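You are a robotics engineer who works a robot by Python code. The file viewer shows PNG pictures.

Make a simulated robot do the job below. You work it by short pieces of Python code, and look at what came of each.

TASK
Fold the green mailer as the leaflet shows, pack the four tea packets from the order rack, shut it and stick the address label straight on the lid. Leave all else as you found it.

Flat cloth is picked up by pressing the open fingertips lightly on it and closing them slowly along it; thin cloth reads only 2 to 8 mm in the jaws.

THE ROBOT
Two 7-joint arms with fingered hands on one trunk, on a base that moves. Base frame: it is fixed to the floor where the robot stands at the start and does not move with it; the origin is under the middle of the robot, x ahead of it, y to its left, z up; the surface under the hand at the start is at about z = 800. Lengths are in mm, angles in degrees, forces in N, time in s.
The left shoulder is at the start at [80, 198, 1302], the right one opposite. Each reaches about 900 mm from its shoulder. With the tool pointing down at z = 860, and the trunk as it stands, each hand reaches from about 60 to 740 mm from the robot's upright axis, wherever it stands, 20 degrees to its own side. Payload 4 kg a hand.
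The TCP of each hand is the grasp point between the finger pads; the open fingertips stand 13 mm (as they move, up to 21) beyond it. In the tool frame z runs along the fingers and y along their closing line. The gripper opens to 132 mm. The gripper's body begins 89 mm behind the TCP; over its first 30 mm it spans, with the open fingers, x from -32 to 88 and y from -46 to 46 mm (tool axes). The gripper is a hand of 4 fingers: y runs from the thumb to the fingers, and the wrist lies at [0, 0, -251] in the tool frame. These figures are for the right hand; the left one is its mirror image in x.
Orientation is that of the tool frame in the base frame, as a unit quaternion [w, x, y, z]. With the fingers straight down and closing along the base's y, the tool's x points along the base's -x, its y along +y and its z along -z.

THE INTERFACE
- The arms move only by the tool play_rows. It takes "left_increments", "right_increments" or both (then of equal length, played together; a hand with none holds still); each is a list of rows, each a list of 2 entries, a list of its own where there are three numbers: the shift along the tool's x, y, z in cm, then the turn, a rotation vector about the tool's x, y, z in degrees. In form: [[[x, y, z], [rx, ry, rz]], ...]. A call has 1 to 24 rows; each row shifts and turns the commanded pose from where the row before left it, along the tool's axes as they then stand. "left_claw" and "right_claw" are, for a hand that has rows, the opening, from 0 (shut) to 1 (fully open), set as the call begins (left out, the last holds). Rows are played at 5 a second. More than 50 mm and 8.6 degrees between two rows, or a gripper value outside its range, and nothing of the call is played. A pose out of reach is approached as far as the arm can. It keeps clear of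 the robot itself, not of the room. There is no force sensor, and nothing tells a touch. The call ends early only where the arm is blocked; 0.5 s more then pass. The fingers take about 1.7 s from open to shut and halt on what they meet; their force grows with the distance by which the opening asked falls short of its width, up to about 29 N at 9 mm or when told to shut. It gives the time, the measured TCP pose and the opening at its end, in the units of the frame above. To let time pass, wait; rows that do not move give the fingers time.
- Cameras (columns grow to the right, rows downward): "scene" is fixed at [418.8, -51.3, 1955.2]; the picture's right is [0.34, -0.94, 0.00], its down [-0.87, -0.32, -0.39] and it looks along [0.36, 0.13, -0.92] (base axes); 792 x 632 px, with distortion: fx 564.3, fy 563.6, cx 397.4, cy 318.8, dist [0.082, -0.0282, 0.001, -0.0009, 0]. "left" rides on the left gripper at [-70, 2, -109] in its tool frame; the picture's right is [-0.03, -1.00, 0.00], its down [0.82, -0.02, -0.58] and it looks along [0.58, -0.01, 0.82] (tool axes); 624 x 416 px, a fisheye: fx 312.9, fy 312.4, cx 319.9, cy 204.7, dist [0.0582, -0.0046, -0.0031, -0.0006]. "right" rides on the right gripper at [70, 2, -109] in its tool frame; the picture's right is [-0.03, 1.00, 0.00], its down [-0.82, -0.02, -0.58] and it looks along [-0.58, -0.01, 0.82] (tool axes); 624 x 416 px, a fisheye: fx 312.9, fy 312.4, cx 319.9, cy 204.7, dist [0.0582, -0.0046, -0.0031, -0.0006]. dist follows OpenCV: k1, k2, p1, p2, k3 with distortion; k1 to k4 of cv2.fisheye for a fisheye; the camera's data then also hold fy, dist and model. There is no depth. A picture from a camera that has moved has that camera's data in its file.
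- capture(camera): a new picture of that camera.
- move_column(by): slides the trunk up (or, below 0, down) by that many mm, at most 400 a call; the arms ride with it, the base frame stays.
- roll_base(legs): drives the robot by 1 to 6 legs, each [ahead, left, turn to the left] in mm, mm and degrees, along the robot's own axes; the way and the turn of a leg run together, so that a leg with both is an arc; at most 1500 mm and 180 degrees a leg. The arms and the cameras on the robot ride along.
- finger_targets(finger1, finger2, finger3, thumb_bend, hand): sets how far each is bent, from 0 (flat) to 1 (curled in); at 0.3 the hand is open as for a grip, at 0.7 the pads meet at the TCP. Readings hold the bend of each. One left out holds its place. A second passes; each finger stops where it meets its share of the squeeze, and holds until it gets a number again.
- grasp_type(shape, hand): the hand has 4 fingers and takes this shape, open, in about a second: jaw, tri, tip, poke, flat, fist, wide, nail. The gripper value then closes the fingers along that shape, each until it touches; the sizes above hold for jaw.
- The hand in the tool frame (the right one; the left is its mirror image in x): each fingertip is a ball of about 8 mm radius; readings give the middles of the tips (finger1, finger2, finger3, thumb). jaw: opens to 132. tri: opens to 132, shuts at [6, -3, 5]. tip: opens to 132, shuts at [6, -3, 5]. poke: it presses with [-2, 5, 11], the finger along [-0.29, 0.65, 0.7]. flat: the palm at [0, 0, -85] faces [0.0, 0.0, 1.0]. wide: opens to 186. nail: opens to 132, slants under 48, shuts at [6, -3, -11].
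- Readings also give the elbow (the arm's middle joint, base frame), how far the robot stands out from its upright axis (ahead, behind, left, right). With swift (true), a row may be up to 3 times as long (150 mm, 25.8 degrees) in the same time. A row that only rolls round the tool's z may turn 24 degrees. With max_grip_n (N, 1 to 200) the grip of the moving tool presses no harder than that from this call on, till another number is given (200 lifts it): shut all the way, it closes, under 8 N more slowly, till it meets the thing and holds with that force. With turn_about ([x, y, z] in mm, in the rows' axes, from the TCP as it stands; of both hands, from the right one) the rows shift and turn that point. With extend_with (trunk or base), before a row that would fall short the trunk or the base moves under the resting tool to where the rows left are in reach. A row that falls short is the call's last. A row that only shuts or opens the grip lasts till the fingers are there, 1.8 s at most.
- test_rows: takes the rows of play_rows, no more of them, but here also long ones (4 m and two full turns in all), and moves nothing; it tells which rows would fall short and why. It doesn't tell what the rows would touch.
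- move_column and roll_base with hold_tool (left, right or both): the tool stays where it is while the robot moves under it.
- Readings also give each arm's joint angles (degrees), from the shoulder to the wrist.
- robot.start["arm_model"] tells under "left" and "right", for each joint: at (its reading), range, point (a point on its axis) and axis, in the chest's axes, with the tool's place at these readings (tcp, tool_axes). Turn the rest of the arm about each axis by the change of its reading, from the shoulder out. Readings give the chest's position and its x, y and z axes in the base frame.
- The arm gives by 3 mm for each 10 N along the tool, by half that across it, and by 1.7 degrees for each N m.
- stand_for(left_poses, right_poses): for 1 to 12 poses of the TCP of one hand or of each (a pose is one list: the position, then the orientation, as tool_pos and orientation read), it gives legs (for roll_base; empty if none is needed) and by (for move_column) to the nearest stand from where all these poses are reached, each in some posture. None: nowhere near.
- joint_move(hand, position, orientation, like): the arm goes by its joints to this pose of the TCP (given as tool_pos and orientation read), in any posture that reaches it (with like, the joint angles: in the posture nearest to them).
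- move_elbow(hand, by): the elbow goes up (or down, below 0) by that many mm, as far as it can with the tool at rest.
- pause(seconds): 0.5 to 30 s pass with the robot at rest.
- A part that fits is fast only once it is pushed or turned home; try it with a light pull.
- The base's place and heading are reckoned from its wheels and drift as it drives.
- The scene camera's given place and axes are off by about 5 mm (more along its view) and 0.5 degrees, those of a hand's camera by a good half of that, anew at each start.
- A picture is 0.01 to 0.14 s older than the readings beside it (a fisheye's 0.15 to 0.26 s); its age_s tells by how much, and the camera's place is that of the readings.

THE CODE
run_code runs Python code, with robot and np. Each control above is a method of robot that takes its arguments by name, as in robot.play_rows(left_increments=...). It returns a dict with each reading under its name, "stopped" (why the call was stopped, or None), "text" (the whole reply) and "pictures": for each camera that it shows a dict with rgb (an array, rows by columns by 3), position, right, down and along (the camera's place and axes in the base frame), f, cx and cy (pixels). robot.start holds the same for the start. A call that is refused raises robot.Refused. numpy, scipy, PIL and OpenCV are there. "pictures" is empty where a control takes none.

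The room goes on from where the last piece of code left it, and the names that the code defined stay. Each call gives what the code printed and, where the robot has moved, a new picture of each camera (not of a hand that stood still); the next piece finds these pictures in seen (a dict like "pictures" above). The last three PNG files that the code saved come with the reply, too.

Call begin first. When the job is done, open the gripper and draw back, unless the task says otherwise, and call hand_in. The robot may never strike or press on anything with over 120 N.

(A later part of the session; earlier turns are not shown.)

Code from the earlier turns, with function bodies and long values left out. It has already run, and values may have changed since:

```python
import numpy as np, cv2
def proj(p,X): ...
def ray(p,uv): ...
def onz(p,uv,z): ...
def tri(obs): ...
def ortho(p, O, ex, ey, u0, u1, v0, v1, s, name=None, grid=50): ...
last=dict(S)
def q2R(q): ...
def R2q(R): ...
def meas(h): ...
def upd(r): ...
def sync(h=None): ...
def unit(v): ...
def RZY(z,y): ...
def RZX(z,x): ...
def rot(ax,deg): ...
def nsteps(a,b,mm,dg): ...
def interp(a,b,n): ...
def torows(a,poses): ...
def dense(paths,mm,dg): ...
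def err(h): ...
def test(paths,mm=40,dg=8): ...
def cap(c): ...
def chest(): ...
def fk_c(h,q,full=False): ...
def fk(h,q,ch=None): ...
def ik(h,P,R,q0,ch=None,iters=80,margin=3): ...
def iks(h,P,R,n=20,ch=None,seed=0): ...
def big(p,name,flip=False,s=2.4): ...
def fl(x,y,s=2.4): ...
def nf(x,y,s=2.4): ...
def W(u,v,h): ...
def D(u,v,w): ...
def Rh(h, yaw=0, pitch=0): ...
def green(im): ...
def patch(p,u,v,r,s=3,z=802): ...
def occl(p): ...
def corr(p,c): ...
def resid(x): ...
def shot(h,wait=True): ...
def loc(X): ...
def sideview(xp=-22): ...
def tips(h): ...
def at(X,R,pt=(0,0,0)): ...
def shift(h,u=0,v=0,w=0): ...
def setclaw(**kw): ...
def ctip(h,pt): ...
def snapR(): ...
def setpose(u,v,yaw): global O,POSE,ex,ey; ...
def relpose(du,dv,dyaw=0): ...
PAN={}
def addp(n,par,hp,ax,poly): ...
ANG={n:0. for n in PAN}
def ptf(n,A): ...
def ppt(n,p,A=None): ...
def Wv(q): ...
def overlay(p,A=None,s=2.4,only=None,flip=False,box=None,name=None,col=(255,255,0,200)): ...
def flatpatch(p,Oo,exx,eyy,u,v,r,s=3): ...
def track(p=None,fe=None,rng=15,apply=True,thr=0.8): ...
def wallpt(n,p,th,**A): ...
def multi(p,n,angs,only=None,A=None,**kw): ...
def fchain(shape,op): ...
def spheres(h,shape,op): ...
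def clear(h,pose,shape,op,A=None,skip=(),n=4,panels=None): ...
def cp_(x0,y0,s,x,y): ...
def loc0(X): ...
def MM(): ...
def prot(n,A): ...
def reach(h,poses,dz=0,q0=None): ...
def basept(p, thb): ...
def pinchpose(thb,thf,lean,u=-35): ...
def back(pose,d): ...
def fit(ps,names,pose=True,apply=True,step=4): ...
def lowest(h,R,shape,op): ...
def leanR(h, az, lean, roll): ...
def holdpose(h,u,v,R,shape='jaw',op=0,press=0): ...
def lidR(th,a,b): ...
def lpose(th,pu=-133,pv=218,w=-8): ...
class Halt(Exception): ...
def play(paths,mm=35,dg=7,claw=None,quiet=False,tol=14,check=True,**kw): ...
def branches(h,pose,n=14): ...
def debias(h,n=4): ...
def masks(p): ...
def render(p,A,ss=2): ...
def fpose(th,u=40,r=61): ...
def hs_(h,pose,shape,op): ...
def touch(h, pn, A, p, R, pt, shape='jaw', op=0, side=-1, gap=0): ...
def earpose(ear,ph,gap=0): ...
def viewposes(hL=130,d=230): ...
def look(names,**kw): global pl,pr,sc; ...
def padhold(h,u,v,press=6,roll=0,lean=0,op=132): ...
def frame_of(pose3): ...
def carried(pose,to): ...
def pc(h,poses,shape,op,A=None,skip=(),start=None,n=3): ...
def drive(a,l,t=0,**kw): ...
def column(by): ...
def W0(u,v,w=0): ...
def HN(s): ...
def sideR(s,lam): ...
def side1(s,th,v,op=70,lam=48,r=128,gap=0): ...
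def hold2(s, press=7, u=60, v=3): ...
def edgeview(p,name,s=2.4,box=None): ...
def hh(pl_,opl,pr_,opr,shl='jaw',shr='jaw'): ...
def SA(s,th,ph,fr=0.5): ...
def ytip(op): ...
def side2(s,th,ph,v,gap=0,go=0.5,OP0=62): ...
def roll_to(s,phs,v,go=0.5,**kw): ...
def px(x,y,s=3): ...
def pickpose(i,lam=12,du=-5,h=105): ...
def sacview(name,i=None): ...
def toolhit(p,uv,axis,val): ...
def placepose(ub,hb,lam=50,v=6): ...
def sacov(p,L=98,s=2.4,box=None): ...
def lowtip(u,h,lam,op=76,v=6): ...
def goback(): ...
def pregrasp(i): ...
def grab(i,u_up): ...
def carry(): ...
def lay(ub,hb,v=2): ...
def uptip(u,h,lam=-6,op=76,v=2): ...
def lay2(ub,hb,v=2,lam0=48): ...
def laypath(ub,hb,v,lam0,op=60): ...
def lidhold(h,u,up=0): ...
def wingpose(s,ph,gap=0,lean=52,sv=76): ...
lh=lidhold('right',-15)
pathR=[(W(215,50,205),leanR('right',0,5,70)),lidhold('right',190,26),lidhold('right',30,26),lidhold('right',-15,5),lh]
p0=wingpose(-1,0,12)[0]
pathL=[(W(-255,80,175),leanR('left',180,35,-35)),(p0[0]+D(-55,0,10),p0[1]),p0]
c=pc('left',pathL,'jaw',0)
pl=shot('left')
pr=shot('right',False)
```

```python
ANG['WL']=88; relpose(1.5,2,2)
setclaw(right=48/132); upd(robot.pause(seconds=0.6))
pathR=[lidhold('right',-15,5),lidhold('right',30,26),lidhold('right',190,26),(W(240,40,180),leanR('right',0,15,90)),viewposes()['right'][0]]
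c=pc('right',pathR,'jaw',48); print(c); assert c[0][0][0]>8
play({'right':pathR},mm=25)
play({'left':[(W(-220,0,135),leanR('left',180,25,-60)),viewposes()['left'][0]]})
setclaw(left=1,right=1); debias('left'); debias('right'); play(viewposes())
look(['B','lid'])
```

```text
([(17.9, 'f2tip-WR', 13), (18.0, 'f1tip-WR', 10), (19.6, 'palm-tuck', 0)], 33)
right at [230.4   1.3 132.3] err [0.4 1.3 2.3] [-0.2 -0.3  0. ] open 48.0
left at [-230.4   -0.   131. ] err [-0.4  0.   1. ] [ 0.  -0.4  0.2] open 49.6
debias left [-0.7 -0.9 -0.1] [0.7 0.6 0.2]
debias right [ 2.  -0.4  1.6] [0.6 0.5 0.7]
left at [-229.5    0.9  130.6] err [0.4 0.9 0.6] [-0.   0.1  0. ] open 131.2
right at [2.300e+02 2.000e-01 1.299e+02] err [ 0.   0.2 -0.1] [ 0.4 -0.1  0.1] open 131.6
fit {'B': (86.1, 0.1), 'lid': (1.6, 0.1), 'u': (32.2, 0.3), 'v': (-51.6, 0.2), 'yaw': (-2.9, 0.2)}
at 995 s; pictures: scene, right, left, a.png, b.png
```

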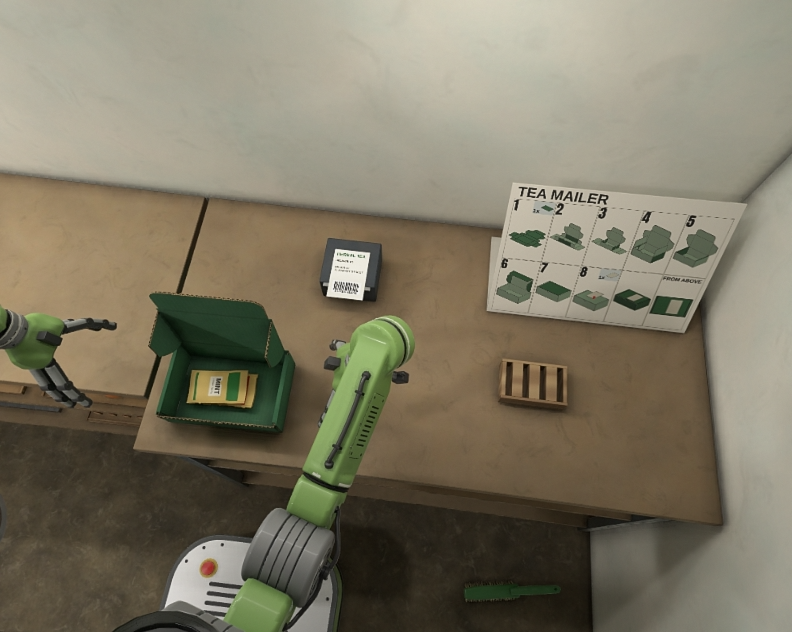

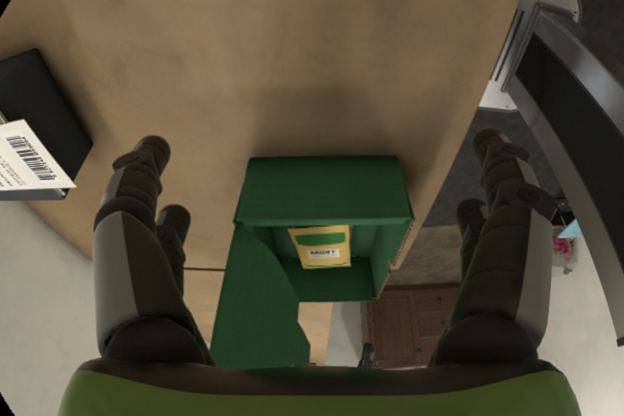

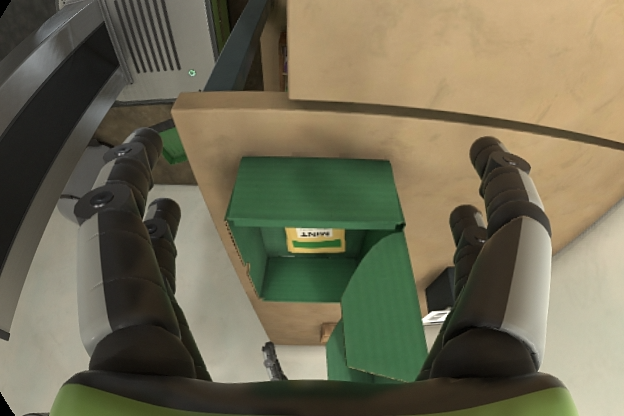

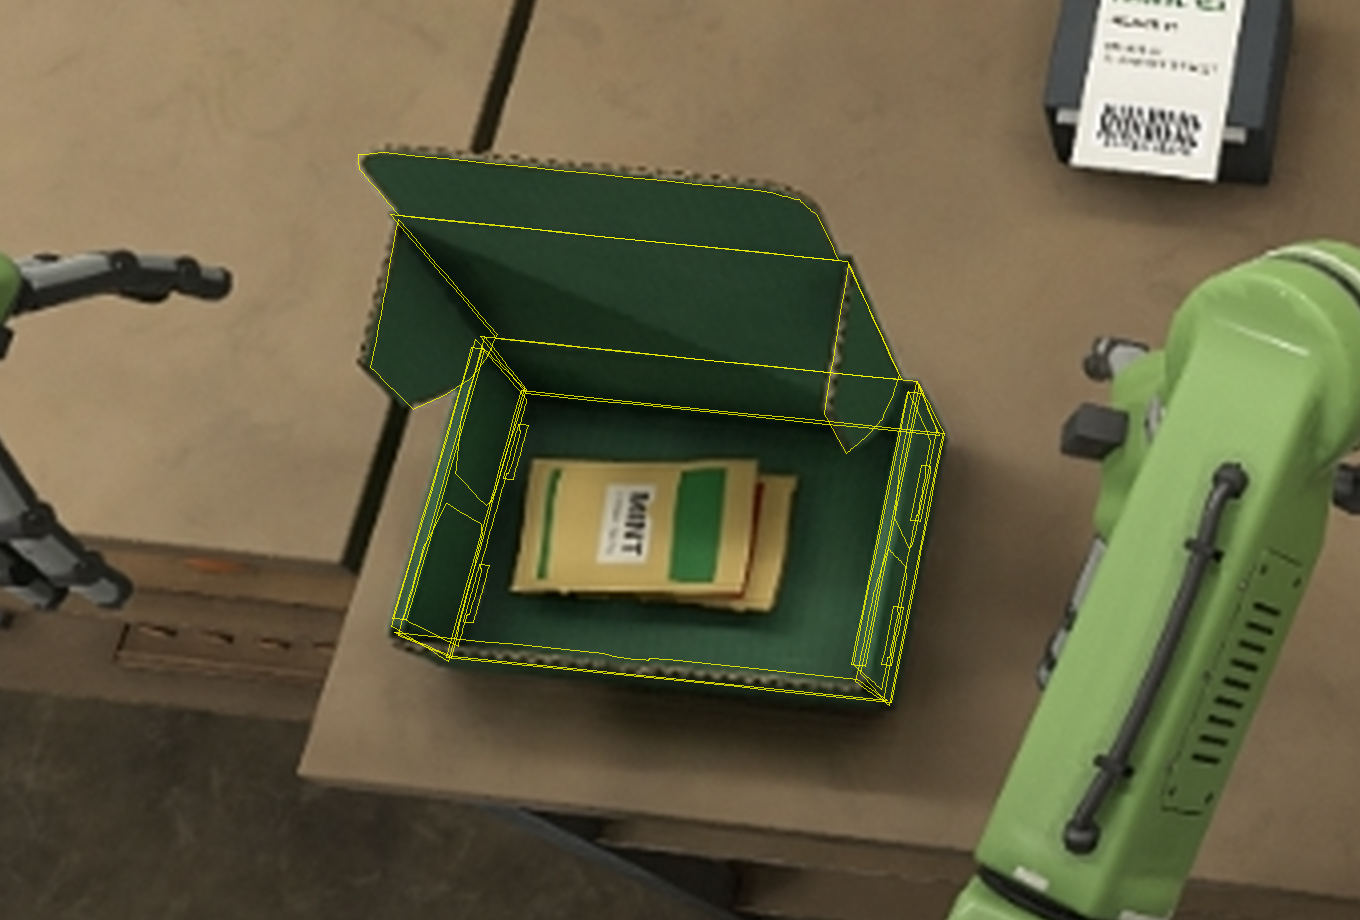

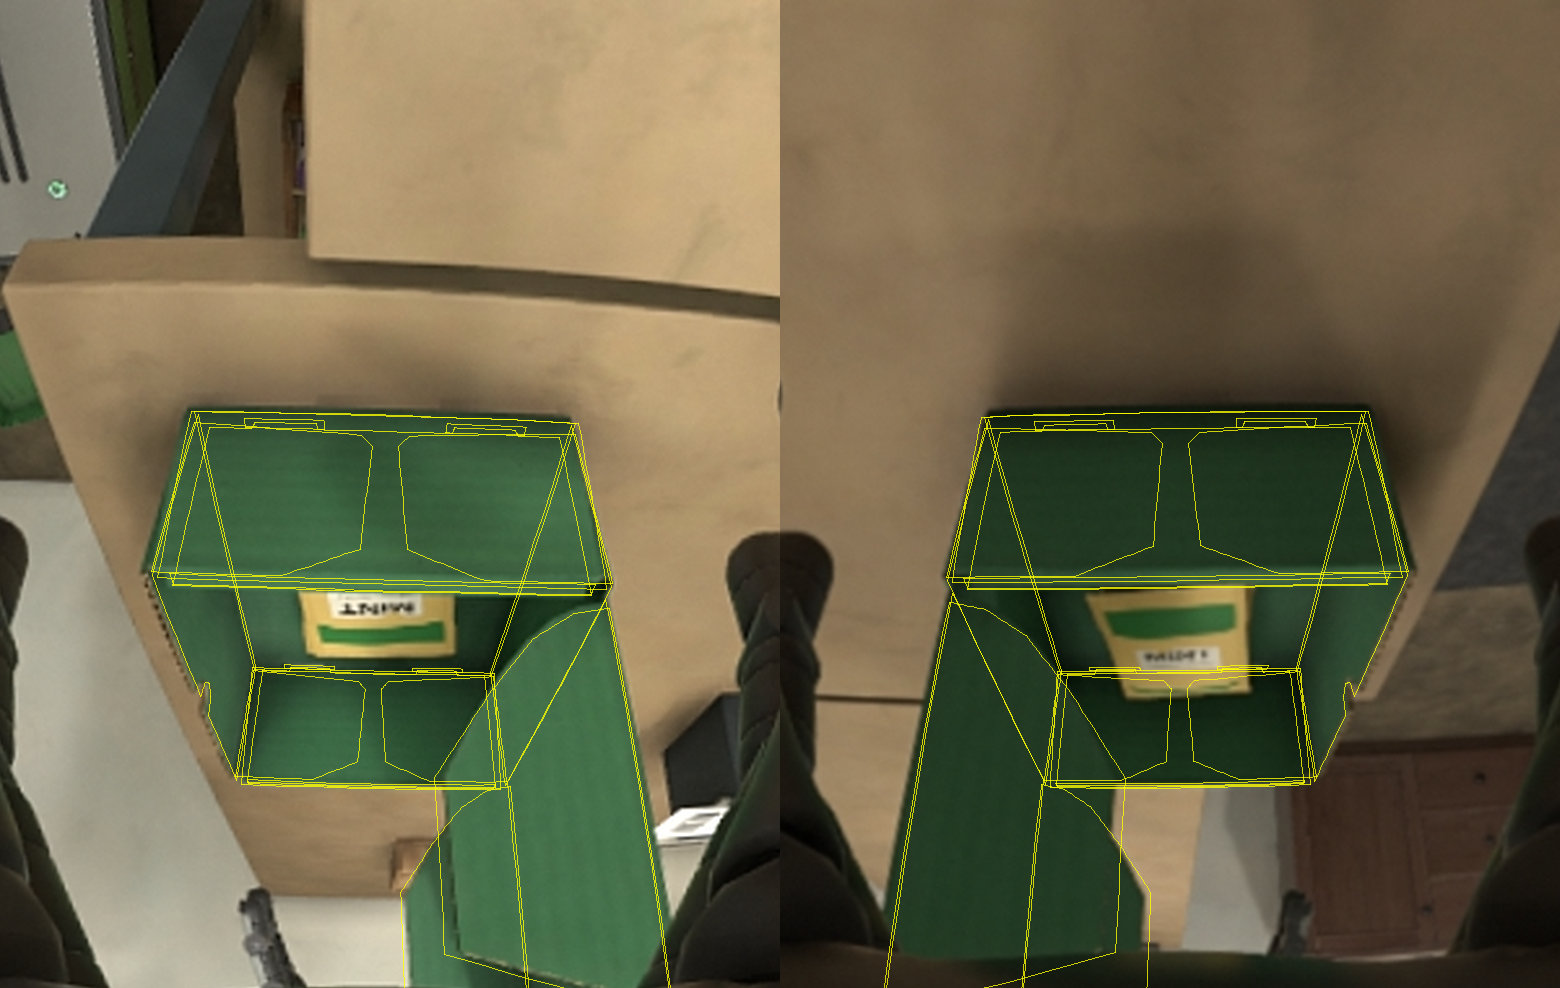

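```python
ANG.update(lid=0.4,WL=87.5); relpose(0,-1.5)
PAN['WR'][3][:,0]=102+(PAN['WR'][3][:,0]-102)*61/63; PAN['WL'][3][:,0]=-102+(PAN['WL'][3][:,0]+102)*61/63
def RV(lean,h='right'): return leanR(h,-90,lean,90 if h=='right' else -90)
def pinpose(th,lean,u=30,r=46,lid=None):
    A={'tuck':th}; 
    if lid is not None: A['lid']=lid
    return at(Wv(ppt('tuck',(u,283+r,1),A)),RV(lean),(0,0,5))
TS=[(0,-3.5),(10,18),(22,32),(35,42),(50,50),(65,58),(80,66),(92,72),(101,76)]
wh=at(W(-109,-32,36),leanR('left',180,12,0),(0,0,5))
print(clear('left',wh,'jaw',36),clear('left',back(wh,70),'jaw',36))
for th,le in TS:
    p=pinpose(th,le); print(th,loc(p[0]),clear('right',p,'jaw',3,A={'tuck':th},skip=('tip-tuck',),n=2),hh(wh,5,p,3))
def reach_at(h,poses,du,dv,dz):
    c,C=chest(); ch=(c+D(du,dv,dz),C); q=np.array(last[h+'_joint angles']); out=[]
    for P,R in poses:
        q,e=ik(h,P,R,q,ch,iters=150); out.append((round(e,1),q.round(0).astype(int).tolist()))
    return out
x,y,hd=last['robot x, y, heading']; print(loc(np.array([x,y,800.])),last['chest position'])
for du,dv,dz in ((0,0,60),(0,-40,60),(-60,-30,60),(60,-30,60),(0,-40,85)):
    print(du,dv,dz,reach_at('right',[pinpose(*TS[i]) for i in (0,2,4,6,8)],du,dv,dz),reach_at('left',[wh],du,dv,dz))
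```

```text
[(12.3, 'f3tip-OL'), (12.3, 'thtip-OL'), (12.8, 'f1tip-IL'), (12.8, 'f2tip-IL')] [(26.1, 'f2a-WL'), (27.5, 'f1tip-SL'), (27.5, 'f2tip-SL'), (28.3, 'f1tip-IL')]
0 [ 30.   87.8 263. ] [(3.9, 'f1c-tuck'), (3.9, 'f2c-tuck')] (122.1, 'wrist', 'f2a')
10 [ 30.   77.9 262.5] [(3.0, 'f3c-tuck'), (3.0, 'thc-tuck')] (111.9, 'wrist', 'palm')
22 [ 30.   67.4 259.9] [(2.7, 'f3c-tuck'), (2.7, 'thc-tuck')] (101.0, 'wrist', 'palm')
35 [ 30.   57.3 255. ] [(3.1, 'f3c-tuck'), (3.1, 'thc-tuck')] (91.8, 'wrist', 'palm')
50 [ 30.   47.5 246.9] [(3.7, 'f3c-tuck'), (3.7, 'thc-tuck')] (86.2, 'wrist', 'palm')
65 [ 30.   40.  236.6] [(3.7, 'f1c-tuck'), (3.7, 'f2c-tuck')] (84.7, 'wrist', 'palm')
80 [ 30.   35.4 224.8] [(3.0, 'f1c-tuck'), (3.0, 'f2c-tuck')] (87.4, 'wrist', 'palm')
92 [ 30.   34.  214.8] [(2.4, 'f1c-tuck'), (2.4, 'f2c-tuck')] (92.1, 'wrist', 'palm')
101 [ 30.   34.3 207.3] [(1.7, 'f1c-tuck'), (1.7, 'f2c-tuck')] (89.7, 'palm', 'palm')
[  -9.2 -495.8    0. ] [144.3, 270.8, 1321.5]
0 0 60 [(0.1, [-19, 27, 66, 11, 53, -138, -110]), (0.1, [-27, -21, 80, 59, 20, -107, -124]), (0.0, [-33, -37, 71, 78, -2, -81, -126]), (0.0, [-38, -41, 57, 85, -29, -59, -115]), (0.0, [-40, -37, 46, 85, -52, -49, -99])] [(0.0, [-4, -23, 66, 46, 46, -107, -51])]
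0 -40 60 [(0.0, [-18, 41, 50, 10, 49, -132, -115]), (0.2, [-24, -11, 74, 53, 21, -105, -127]), (0.0, [-29, -28, 68, 72, 0, -80, -129]), (0.0, [-33, -33, 56, 80, -26, -56, -121]), (0.0, [-35, -30, 44, 81, -49, -45, -105])] [(0.0, [-4, -12, 61, 40, 46, -106, -52])]
-60 -30 60 [(0.1, [-12, 32, 60, 12, 52, -137, -117]), (0.1, [-17, -18, 76, 60, 25, -105, -133]), (0.0, [-21, -35, 68, 80, 6, -78, -139]), (0.1, [-24, -40, 54, 89, -18, -50, -133]), (0.0, [-25, -36, 41, 89, -43, -35, -118])] [(0.3, [-12, -12, 61, 39, 44, -103, -45])]
60 -30 60 [(0.2, [-24, 46, 45, 9, 47, -129, -111]), (0.2, [-32, -6, 73, 48, 17, -105, -119]), (0.0, [-38, -23, 69, 65, -6, -83, -120]), (0.0, [-43, -29, 58, 72, -32, -63, -109]), (0.0, [-45, -26, 48, 72, -53, -54, -95])] [(0.0, [4, -15, 62, 42, 47, -109, -59])]
0 -40 85 [(0.0, [-18, 40, 47, 12, 46, -128, -118]), (0.2, [-24, -11, 72, 53, 19, -100, -128]), (0.0, [-29, -28, 66, 71, -3, -76, -129]), (0.0, [-33, -32, 53, 78, -30, -53, -118]), (0.0, [-35, -28, 41, 78, -54, -42, -100])] [(0.0, [-4, -9, 55, 39, 44, -101, -55])]
at 995 s; pictures: none, as the robot has not moved
```

```python
drive(-35,0)
r=upd(robot.move_column(by=55)); sync(); debias('left'); debias('right')
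pv=(W(-104,-35,140),Rh('left',0))
pathL=[(W(-190,-45,160),leanR('left',180,10,-30)),pv]
c=pc('left',pathL,'jaw',36); print(c); assert c[0][0][0]>8
setclaw(left=36/132,right=40/132); upd(robot.pause(seconds=0.8))
play({'left':pathL})
pl=shot('left'); overlay(pl,s=3,name='c1.png',only=['base','IL','SL','lid','WL'],box=(150,0,480,400)); print(last['chest position'])
```

```text
base [92.5, 264.8, 12.7] chest [106.8, 262.7, 1321.5]
debias left [ 0.6 -0.3  1.5] [0.4 0.4 0.7]
debias right [-0.1 -0.4 -0.1] [0.2 0.3 0.4]
([(34.0, 'f2tip-WL', 22), (35.2, 'f3tip-WL', 23), (36.6, 'f2c-WL', 21)], 24)
left at [-102.9  -35.2  140.1] err [ 1.1 -0.3  0.1] [ 0.  -0.3  0.2] open 37.6
[111.5, 262.4, 1375.9]
at 1010 s; pictures: scene, right, left, c1.png
```

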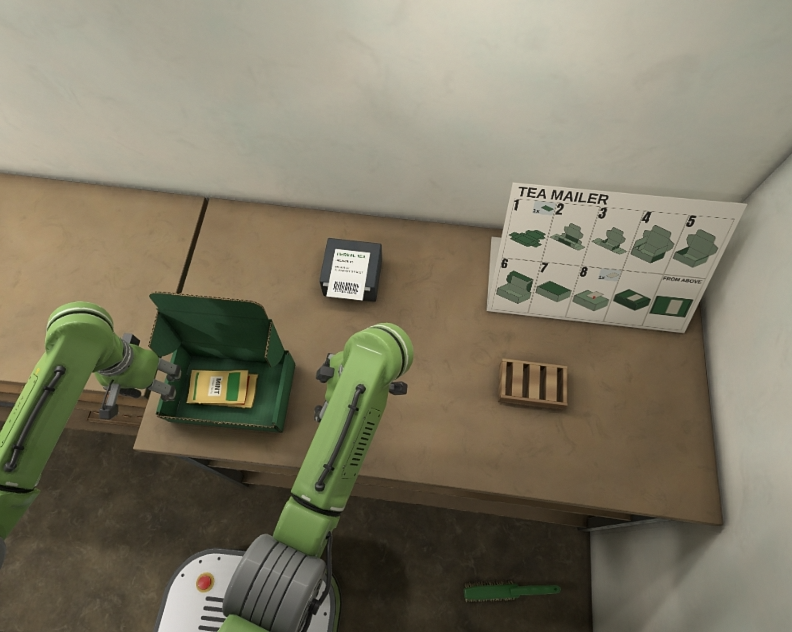

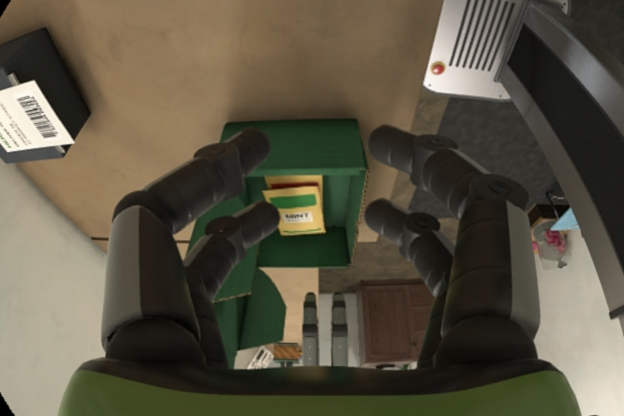

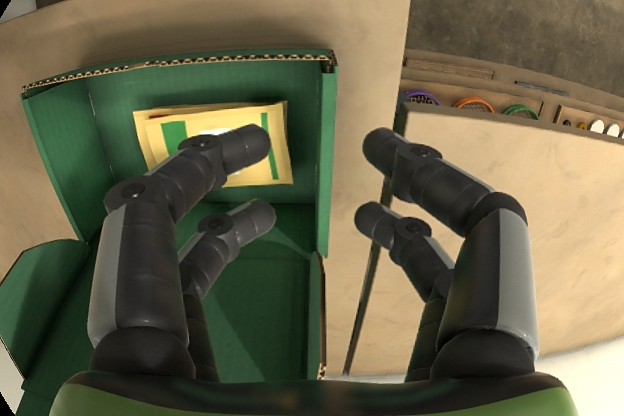

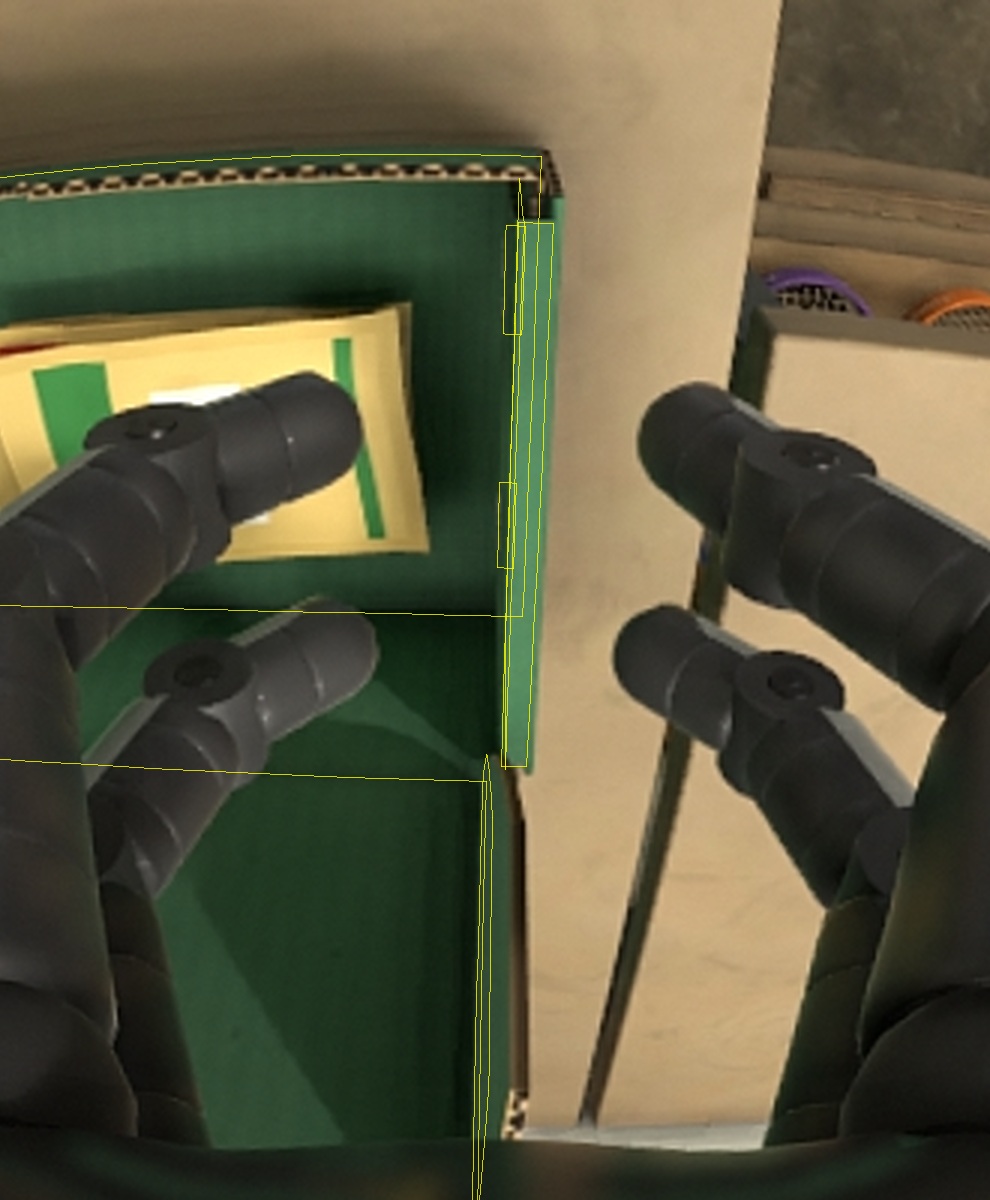

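```python
multi(pl,'WL',[80,84,88,92],s=4,box=(270,230,370,390),name='c2.png')
ANG['WL']=84
lh=lidhold('right',-15)
pathR=[(W(215,50,205),leanR('right',0,5,85)),lidhold('right',190,26),lidhold('right',30,26),lidhold('right',-15,5),lh]
c=pc('right',pathR,'jaw',40); print(c); assert c[0][0][0]>8
pathL=[(W(-180,-20,145),leanR('left',185,30,0)),wingpose(-1,66)[0]]
c=pc('left',pathL,'jaw',0); print(c); assert c[0][0][0]>6
print(test({'right':pathR}))
play({'left':pathL},claw={'left':0})
play({'right':pathR[:2]})
play({'right':pathR[2:4]},mm=20)
play({'right':[lh]},mm=5)
pr=shot('right'); overlay(pr,s=2,name='c1.png')
```

```text
([(14.9, 'palm-tuck', 32), (16.7, 'f2tip-WR', 18), (16.8, 'f1tip-WR', 21)], 33)
([(18.9, 'f1b-WL', 14), (20.5, 'f1c-WL', 14), (21.6, 'f1tip-WL', 14)], 15)
every row is in reach
right fingertips at the last pose, as now bent (base frame): [[667.0, 388.0, 998.0], [658.0, 423.0, 998.0], [712.0, 436.0, 994.0], [721.0, 401.0, 994.0]]
left at [-146.6   49.4  151.5] err [ 0.   0.6 -1.7] [ 0.   0.  -0.2] open 0.0
right at [190.9  85.5 225.6] err [ 0.9 -0.2 -1.5] [-0.2  0.  -0.3] open 39.7
right at [-16.2  84.8 205.4] err [-1.2  0.4 -0.7] [-0.3  0.1 -0.1] open 39.7
right at [-15.1  83.5 199.5] err [-0.  -0.6 -1.6] [-0.2  0.  -0.3] open 39.7
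at 1018 s; pictures: scene, right, left, c2.png, c1.png
```

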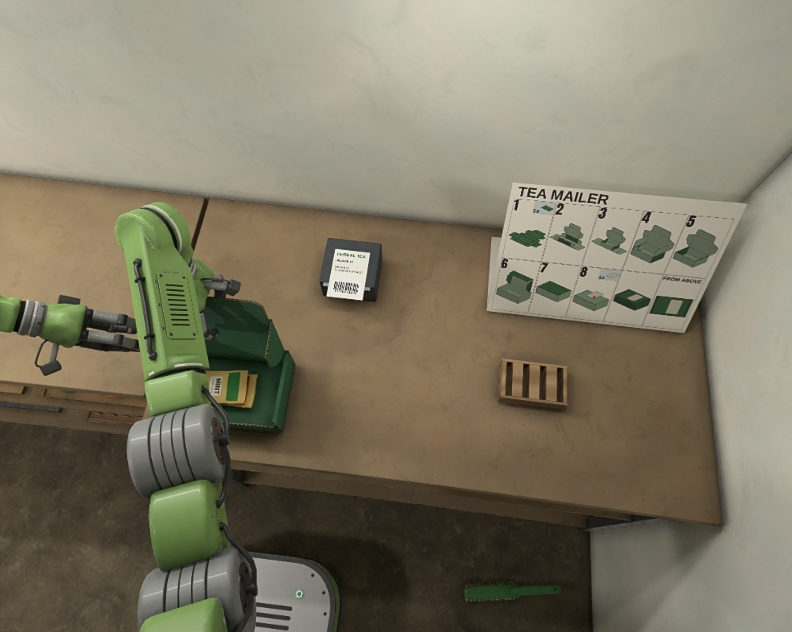

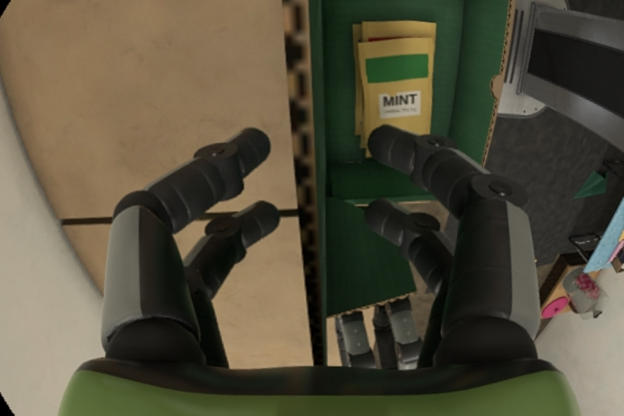

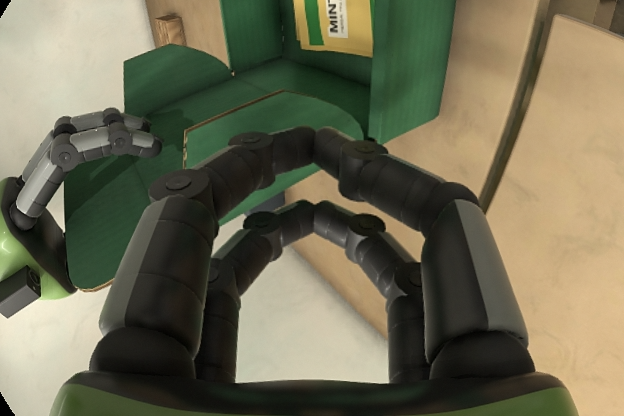

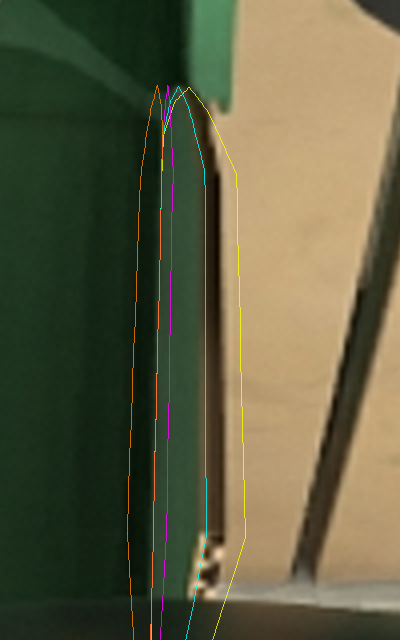

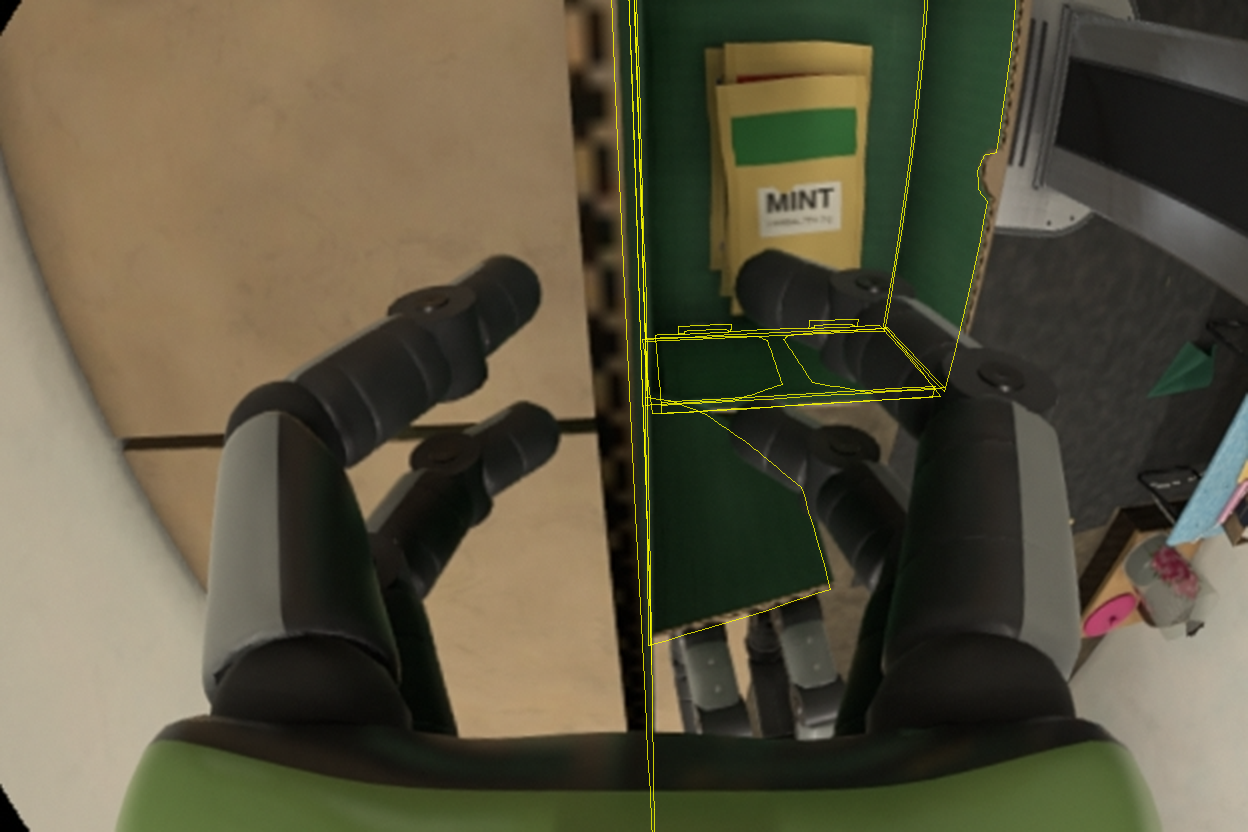

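```python
play({'right':[lh]},claw={'right':0},max_grip_n=200,check=False,quiet=True); upd(robot.pause(seconds=0.8))
play({'left':[wingpose(-1,ph)[0] for ph in (80,90,100,110,120,130,136,140)]},mm=8)
play({'left':[wingpose(-1,ph)[0] for ph in (130,120,110,100,90,80,70)]},mm=8)
play({'left':[(W(-185,-20,145),leanR('left',185,30,0))]},claw={'left':36/132})
setclaw(right=44/132); upd(robot.pause(seconds=0.6))
pathR=[lidhold('right',-15,5),lidhold('right',30,28),lidhold('right',190,28)]
play({'right':pathR},mm=25)
play({'left':[pv]})
ANG['WL']=90
pl=shot('left'); overlay(pl,s=3,name='c1.png',only=['base','IL','SL','lid','WL'],box=(150,0,480,400)); multi(pl,'WL',[84,88,92,96],s=4,box=(270,230,370,390),name='c2.png')
```

```text
left at [-88.1  31.8 153.6] err [-1.5 -1.3 -0.5] [-0.1  0.1  0.2] open 0.0
left at [-142.1   46.   153.1] err [ 0.8  0.  -0.2] [-0.3 -0.1 -0.2] open 0.0
left at [-182.2  -20.3  146. ] err [ 2.8 -0.4  1. ] [-0.1 -0.   0.2] open 34.4
right at [192.8  84.1 227.7] err [ 2.8 -1.7 -1.4] [-0.   0.1 -0.2] open 44.1
left at [-103.8  -36.6  140.3] err [ 0.2 -1.6  0.3] [ 0.1 -0.5  0.1] open 34.3
at 1035 s; pictures: scene, right, left, c1.png, c2.png
```

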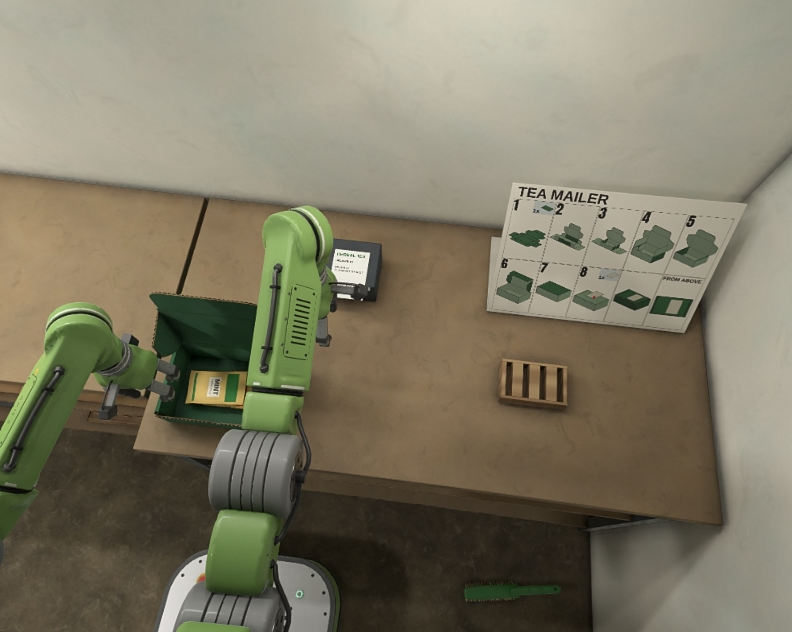

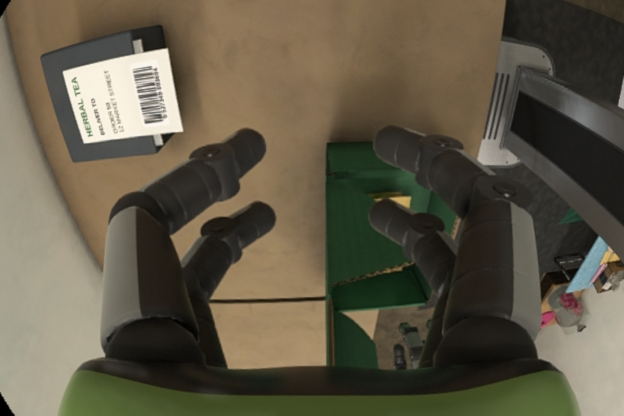

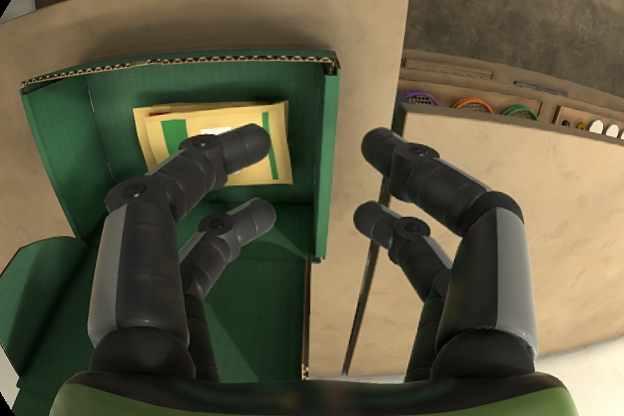

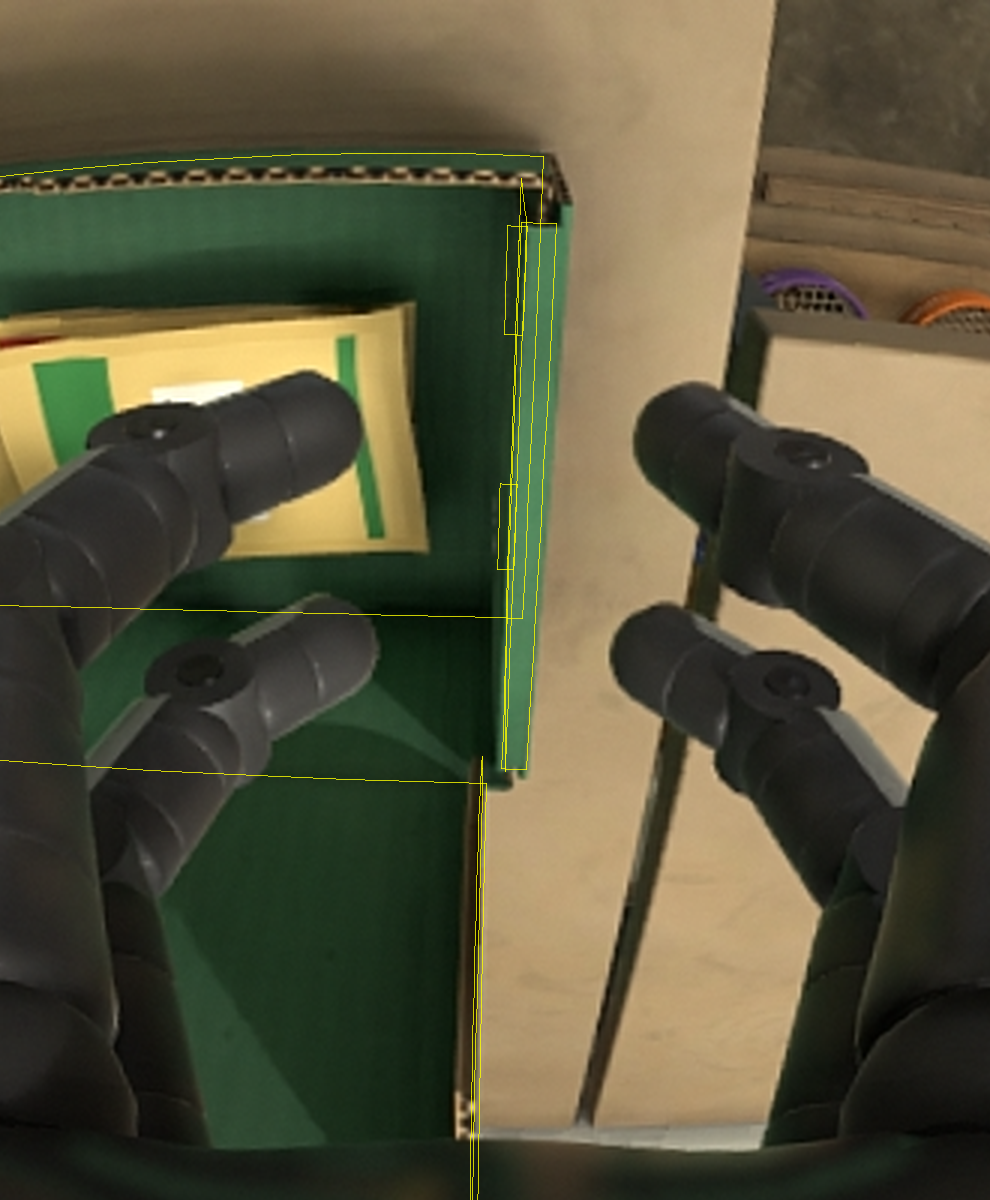

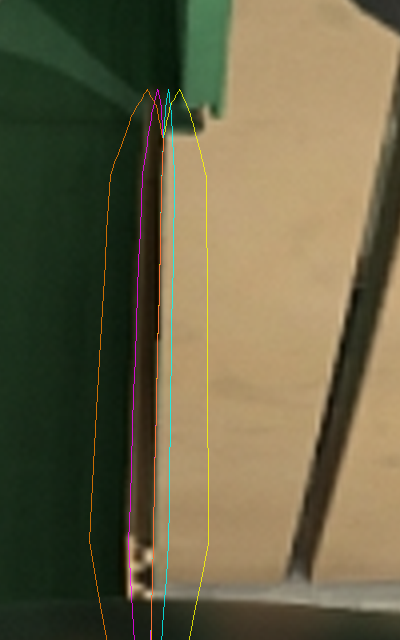

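```python
ANG.update(WL=92.5,lid=1.5); relpose(0,0,-0.8)
wh=at(W(-109.3,-36,50),leanR('left',180,10,0),(0,0,5))
c=pc('left',[back(wh,50),wh],'jaw',32); print(c)
play({'left':[back(wh,50),wh]},mm=15,claw={'left':30/132})
play({'left':[wh]},claw={'left':0},max_grip_n=200,check=False,quiet=True); upd(robot.pause(seconds=0.7)); print(np.round(tips('left'),1).tolist())
pathR=[pinpose(0,-2.5,u=170),pinpose(0,-2.5)]
print(pc('right',pathR,'jaw',44))
play({'right':pathR},mm=20)
pr=shot('right'); overlay(pr,s=2,name='c1.png'); print(last['right_joint angles'],last['chest position'])
TS=[(0,-2.5),(10,18),(22,32),(35,42),(50,50),(65,58),(80,66),(92,72),(100,76)]
print(test({'right':[pinpose(*t) for t in TS]}))
```

```text
([(7.1, 'f1tip-IL', 6), (7.1, 'f2tip-IL', 6), (8.1, 'f1tip-SL', 6)], 9)
left at [-108.9  -36.    52.8] err [ 1.3 -0.  -2.1] [-0.  -0.2 -0.2] open 28.7
[[-98.0, -53.6, 49.5], [-97.9, -18.7, 49.6], [-117.5, -18.5, 47.3], [-117.7, -54.5, 46.7]]
([(20.6, 'f1tip-tuck', 11), (20.6, 'f2tip-tuck', 8), (20.6, 'f3tip-tuck', 8)], 16)
right at [ 30.4  83.1 261.8] err [ 0.4 -1.  -1.4] [-0.3 -0.   0. ] open 44.1
[-17.6, 31.2, 61.7, 14.0, 54.1, -139.5, -109.0] [111.6, 263.9, 1366.4]
every row is in reach
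right fingertips at the last pose, as now bent (base frame): [[651.0, 337.0, 977.0], [643.0, 372.0, 977.0], [657.0, 376.0, 1035.0], [665.0, 341.0, 1035.0]]
at 1042 s; pictures: scene, right, left, c1.png
```

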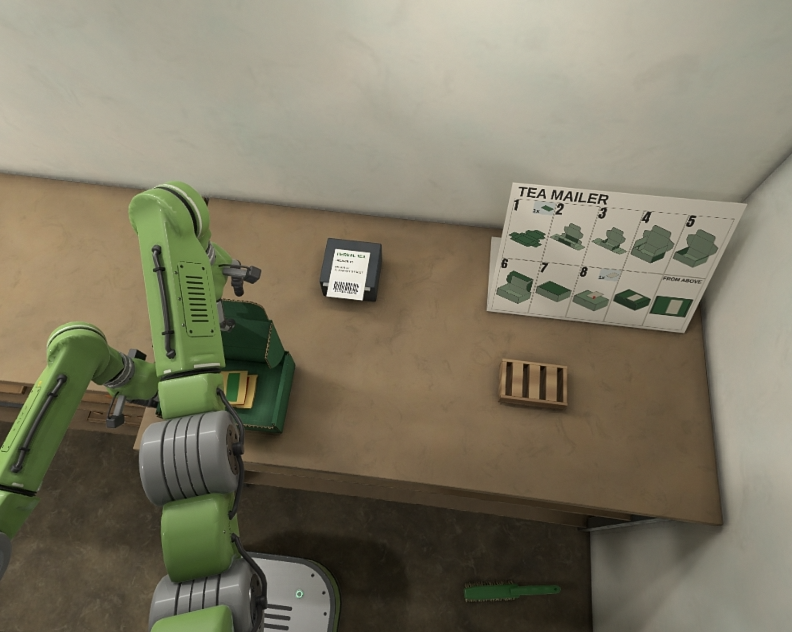

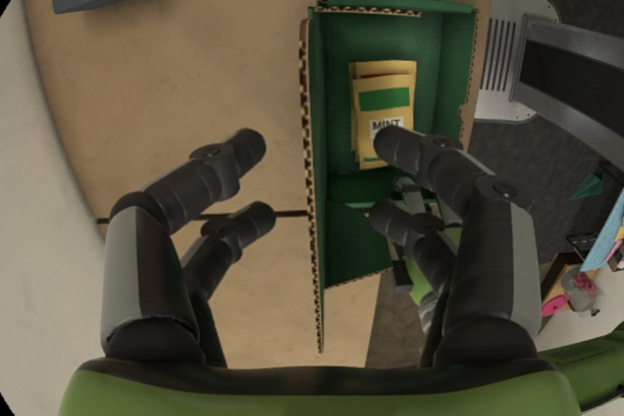

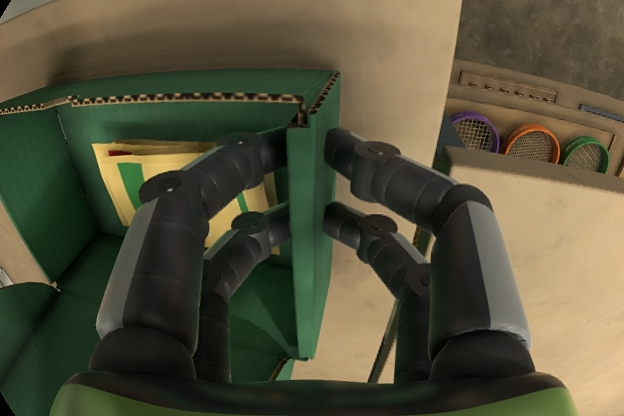

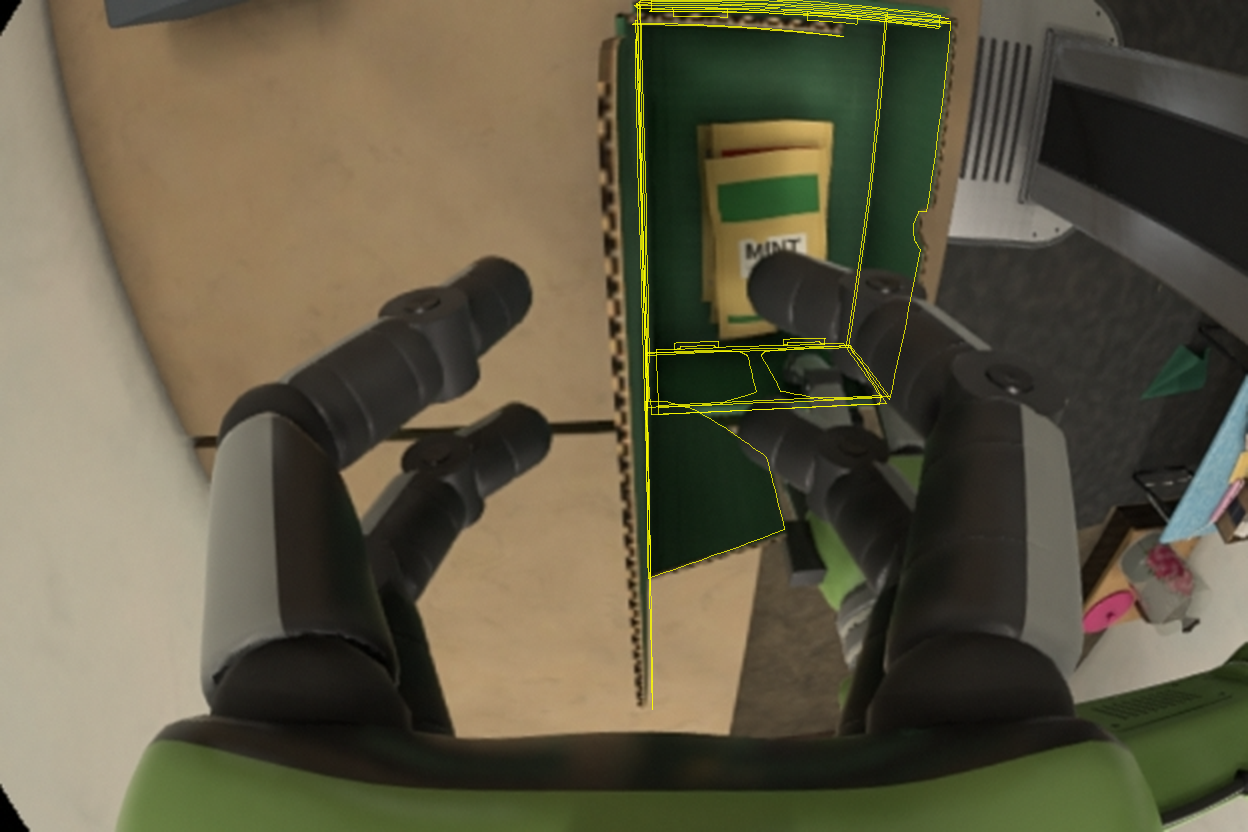

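```python
ANG['lid']=0.6
play({'right':[pinpose(0,-2.5)]},claw={'right':0},max_grip_n=16,check=False,quiet=True); upd(robot.pause(seconds=0.8)); print(last['right_fingertips'])
TS=[(6,14),(14,28),(24,38),(36,46),(50,53)]
play({'right':[pinpose(*t) for t in TS]},mm=5,dg=3)
ANG['tuck']=50
print(last['right_fingertips'],last['right_joint angles'])
pr=shot('right'); overlay(pr,s=2,name='c1.png')
```

```text
[[18.2, 13.0, 4.3], [-18.2, 10.5, 4.7], [-18.1, -13.2, 4.6], [17.8, -8.9, 4.7]]
right at [ 30.8  46.5 251.8] err [ 0.8 -0.3  5.2] [ 0.  -0.5  0.3] open 0.1
[[18.5, 6.2, 4.2], [-18.2, 5.6, 3.8], [-18.0, -7.3, 5.5], [18.1, -7.1, 4.4]] [-30.6, -28.1, 60.5, 85.2, -2.1, -82.4, -128.2]
at 1049 s; pictures: scene, right, c1.png
```

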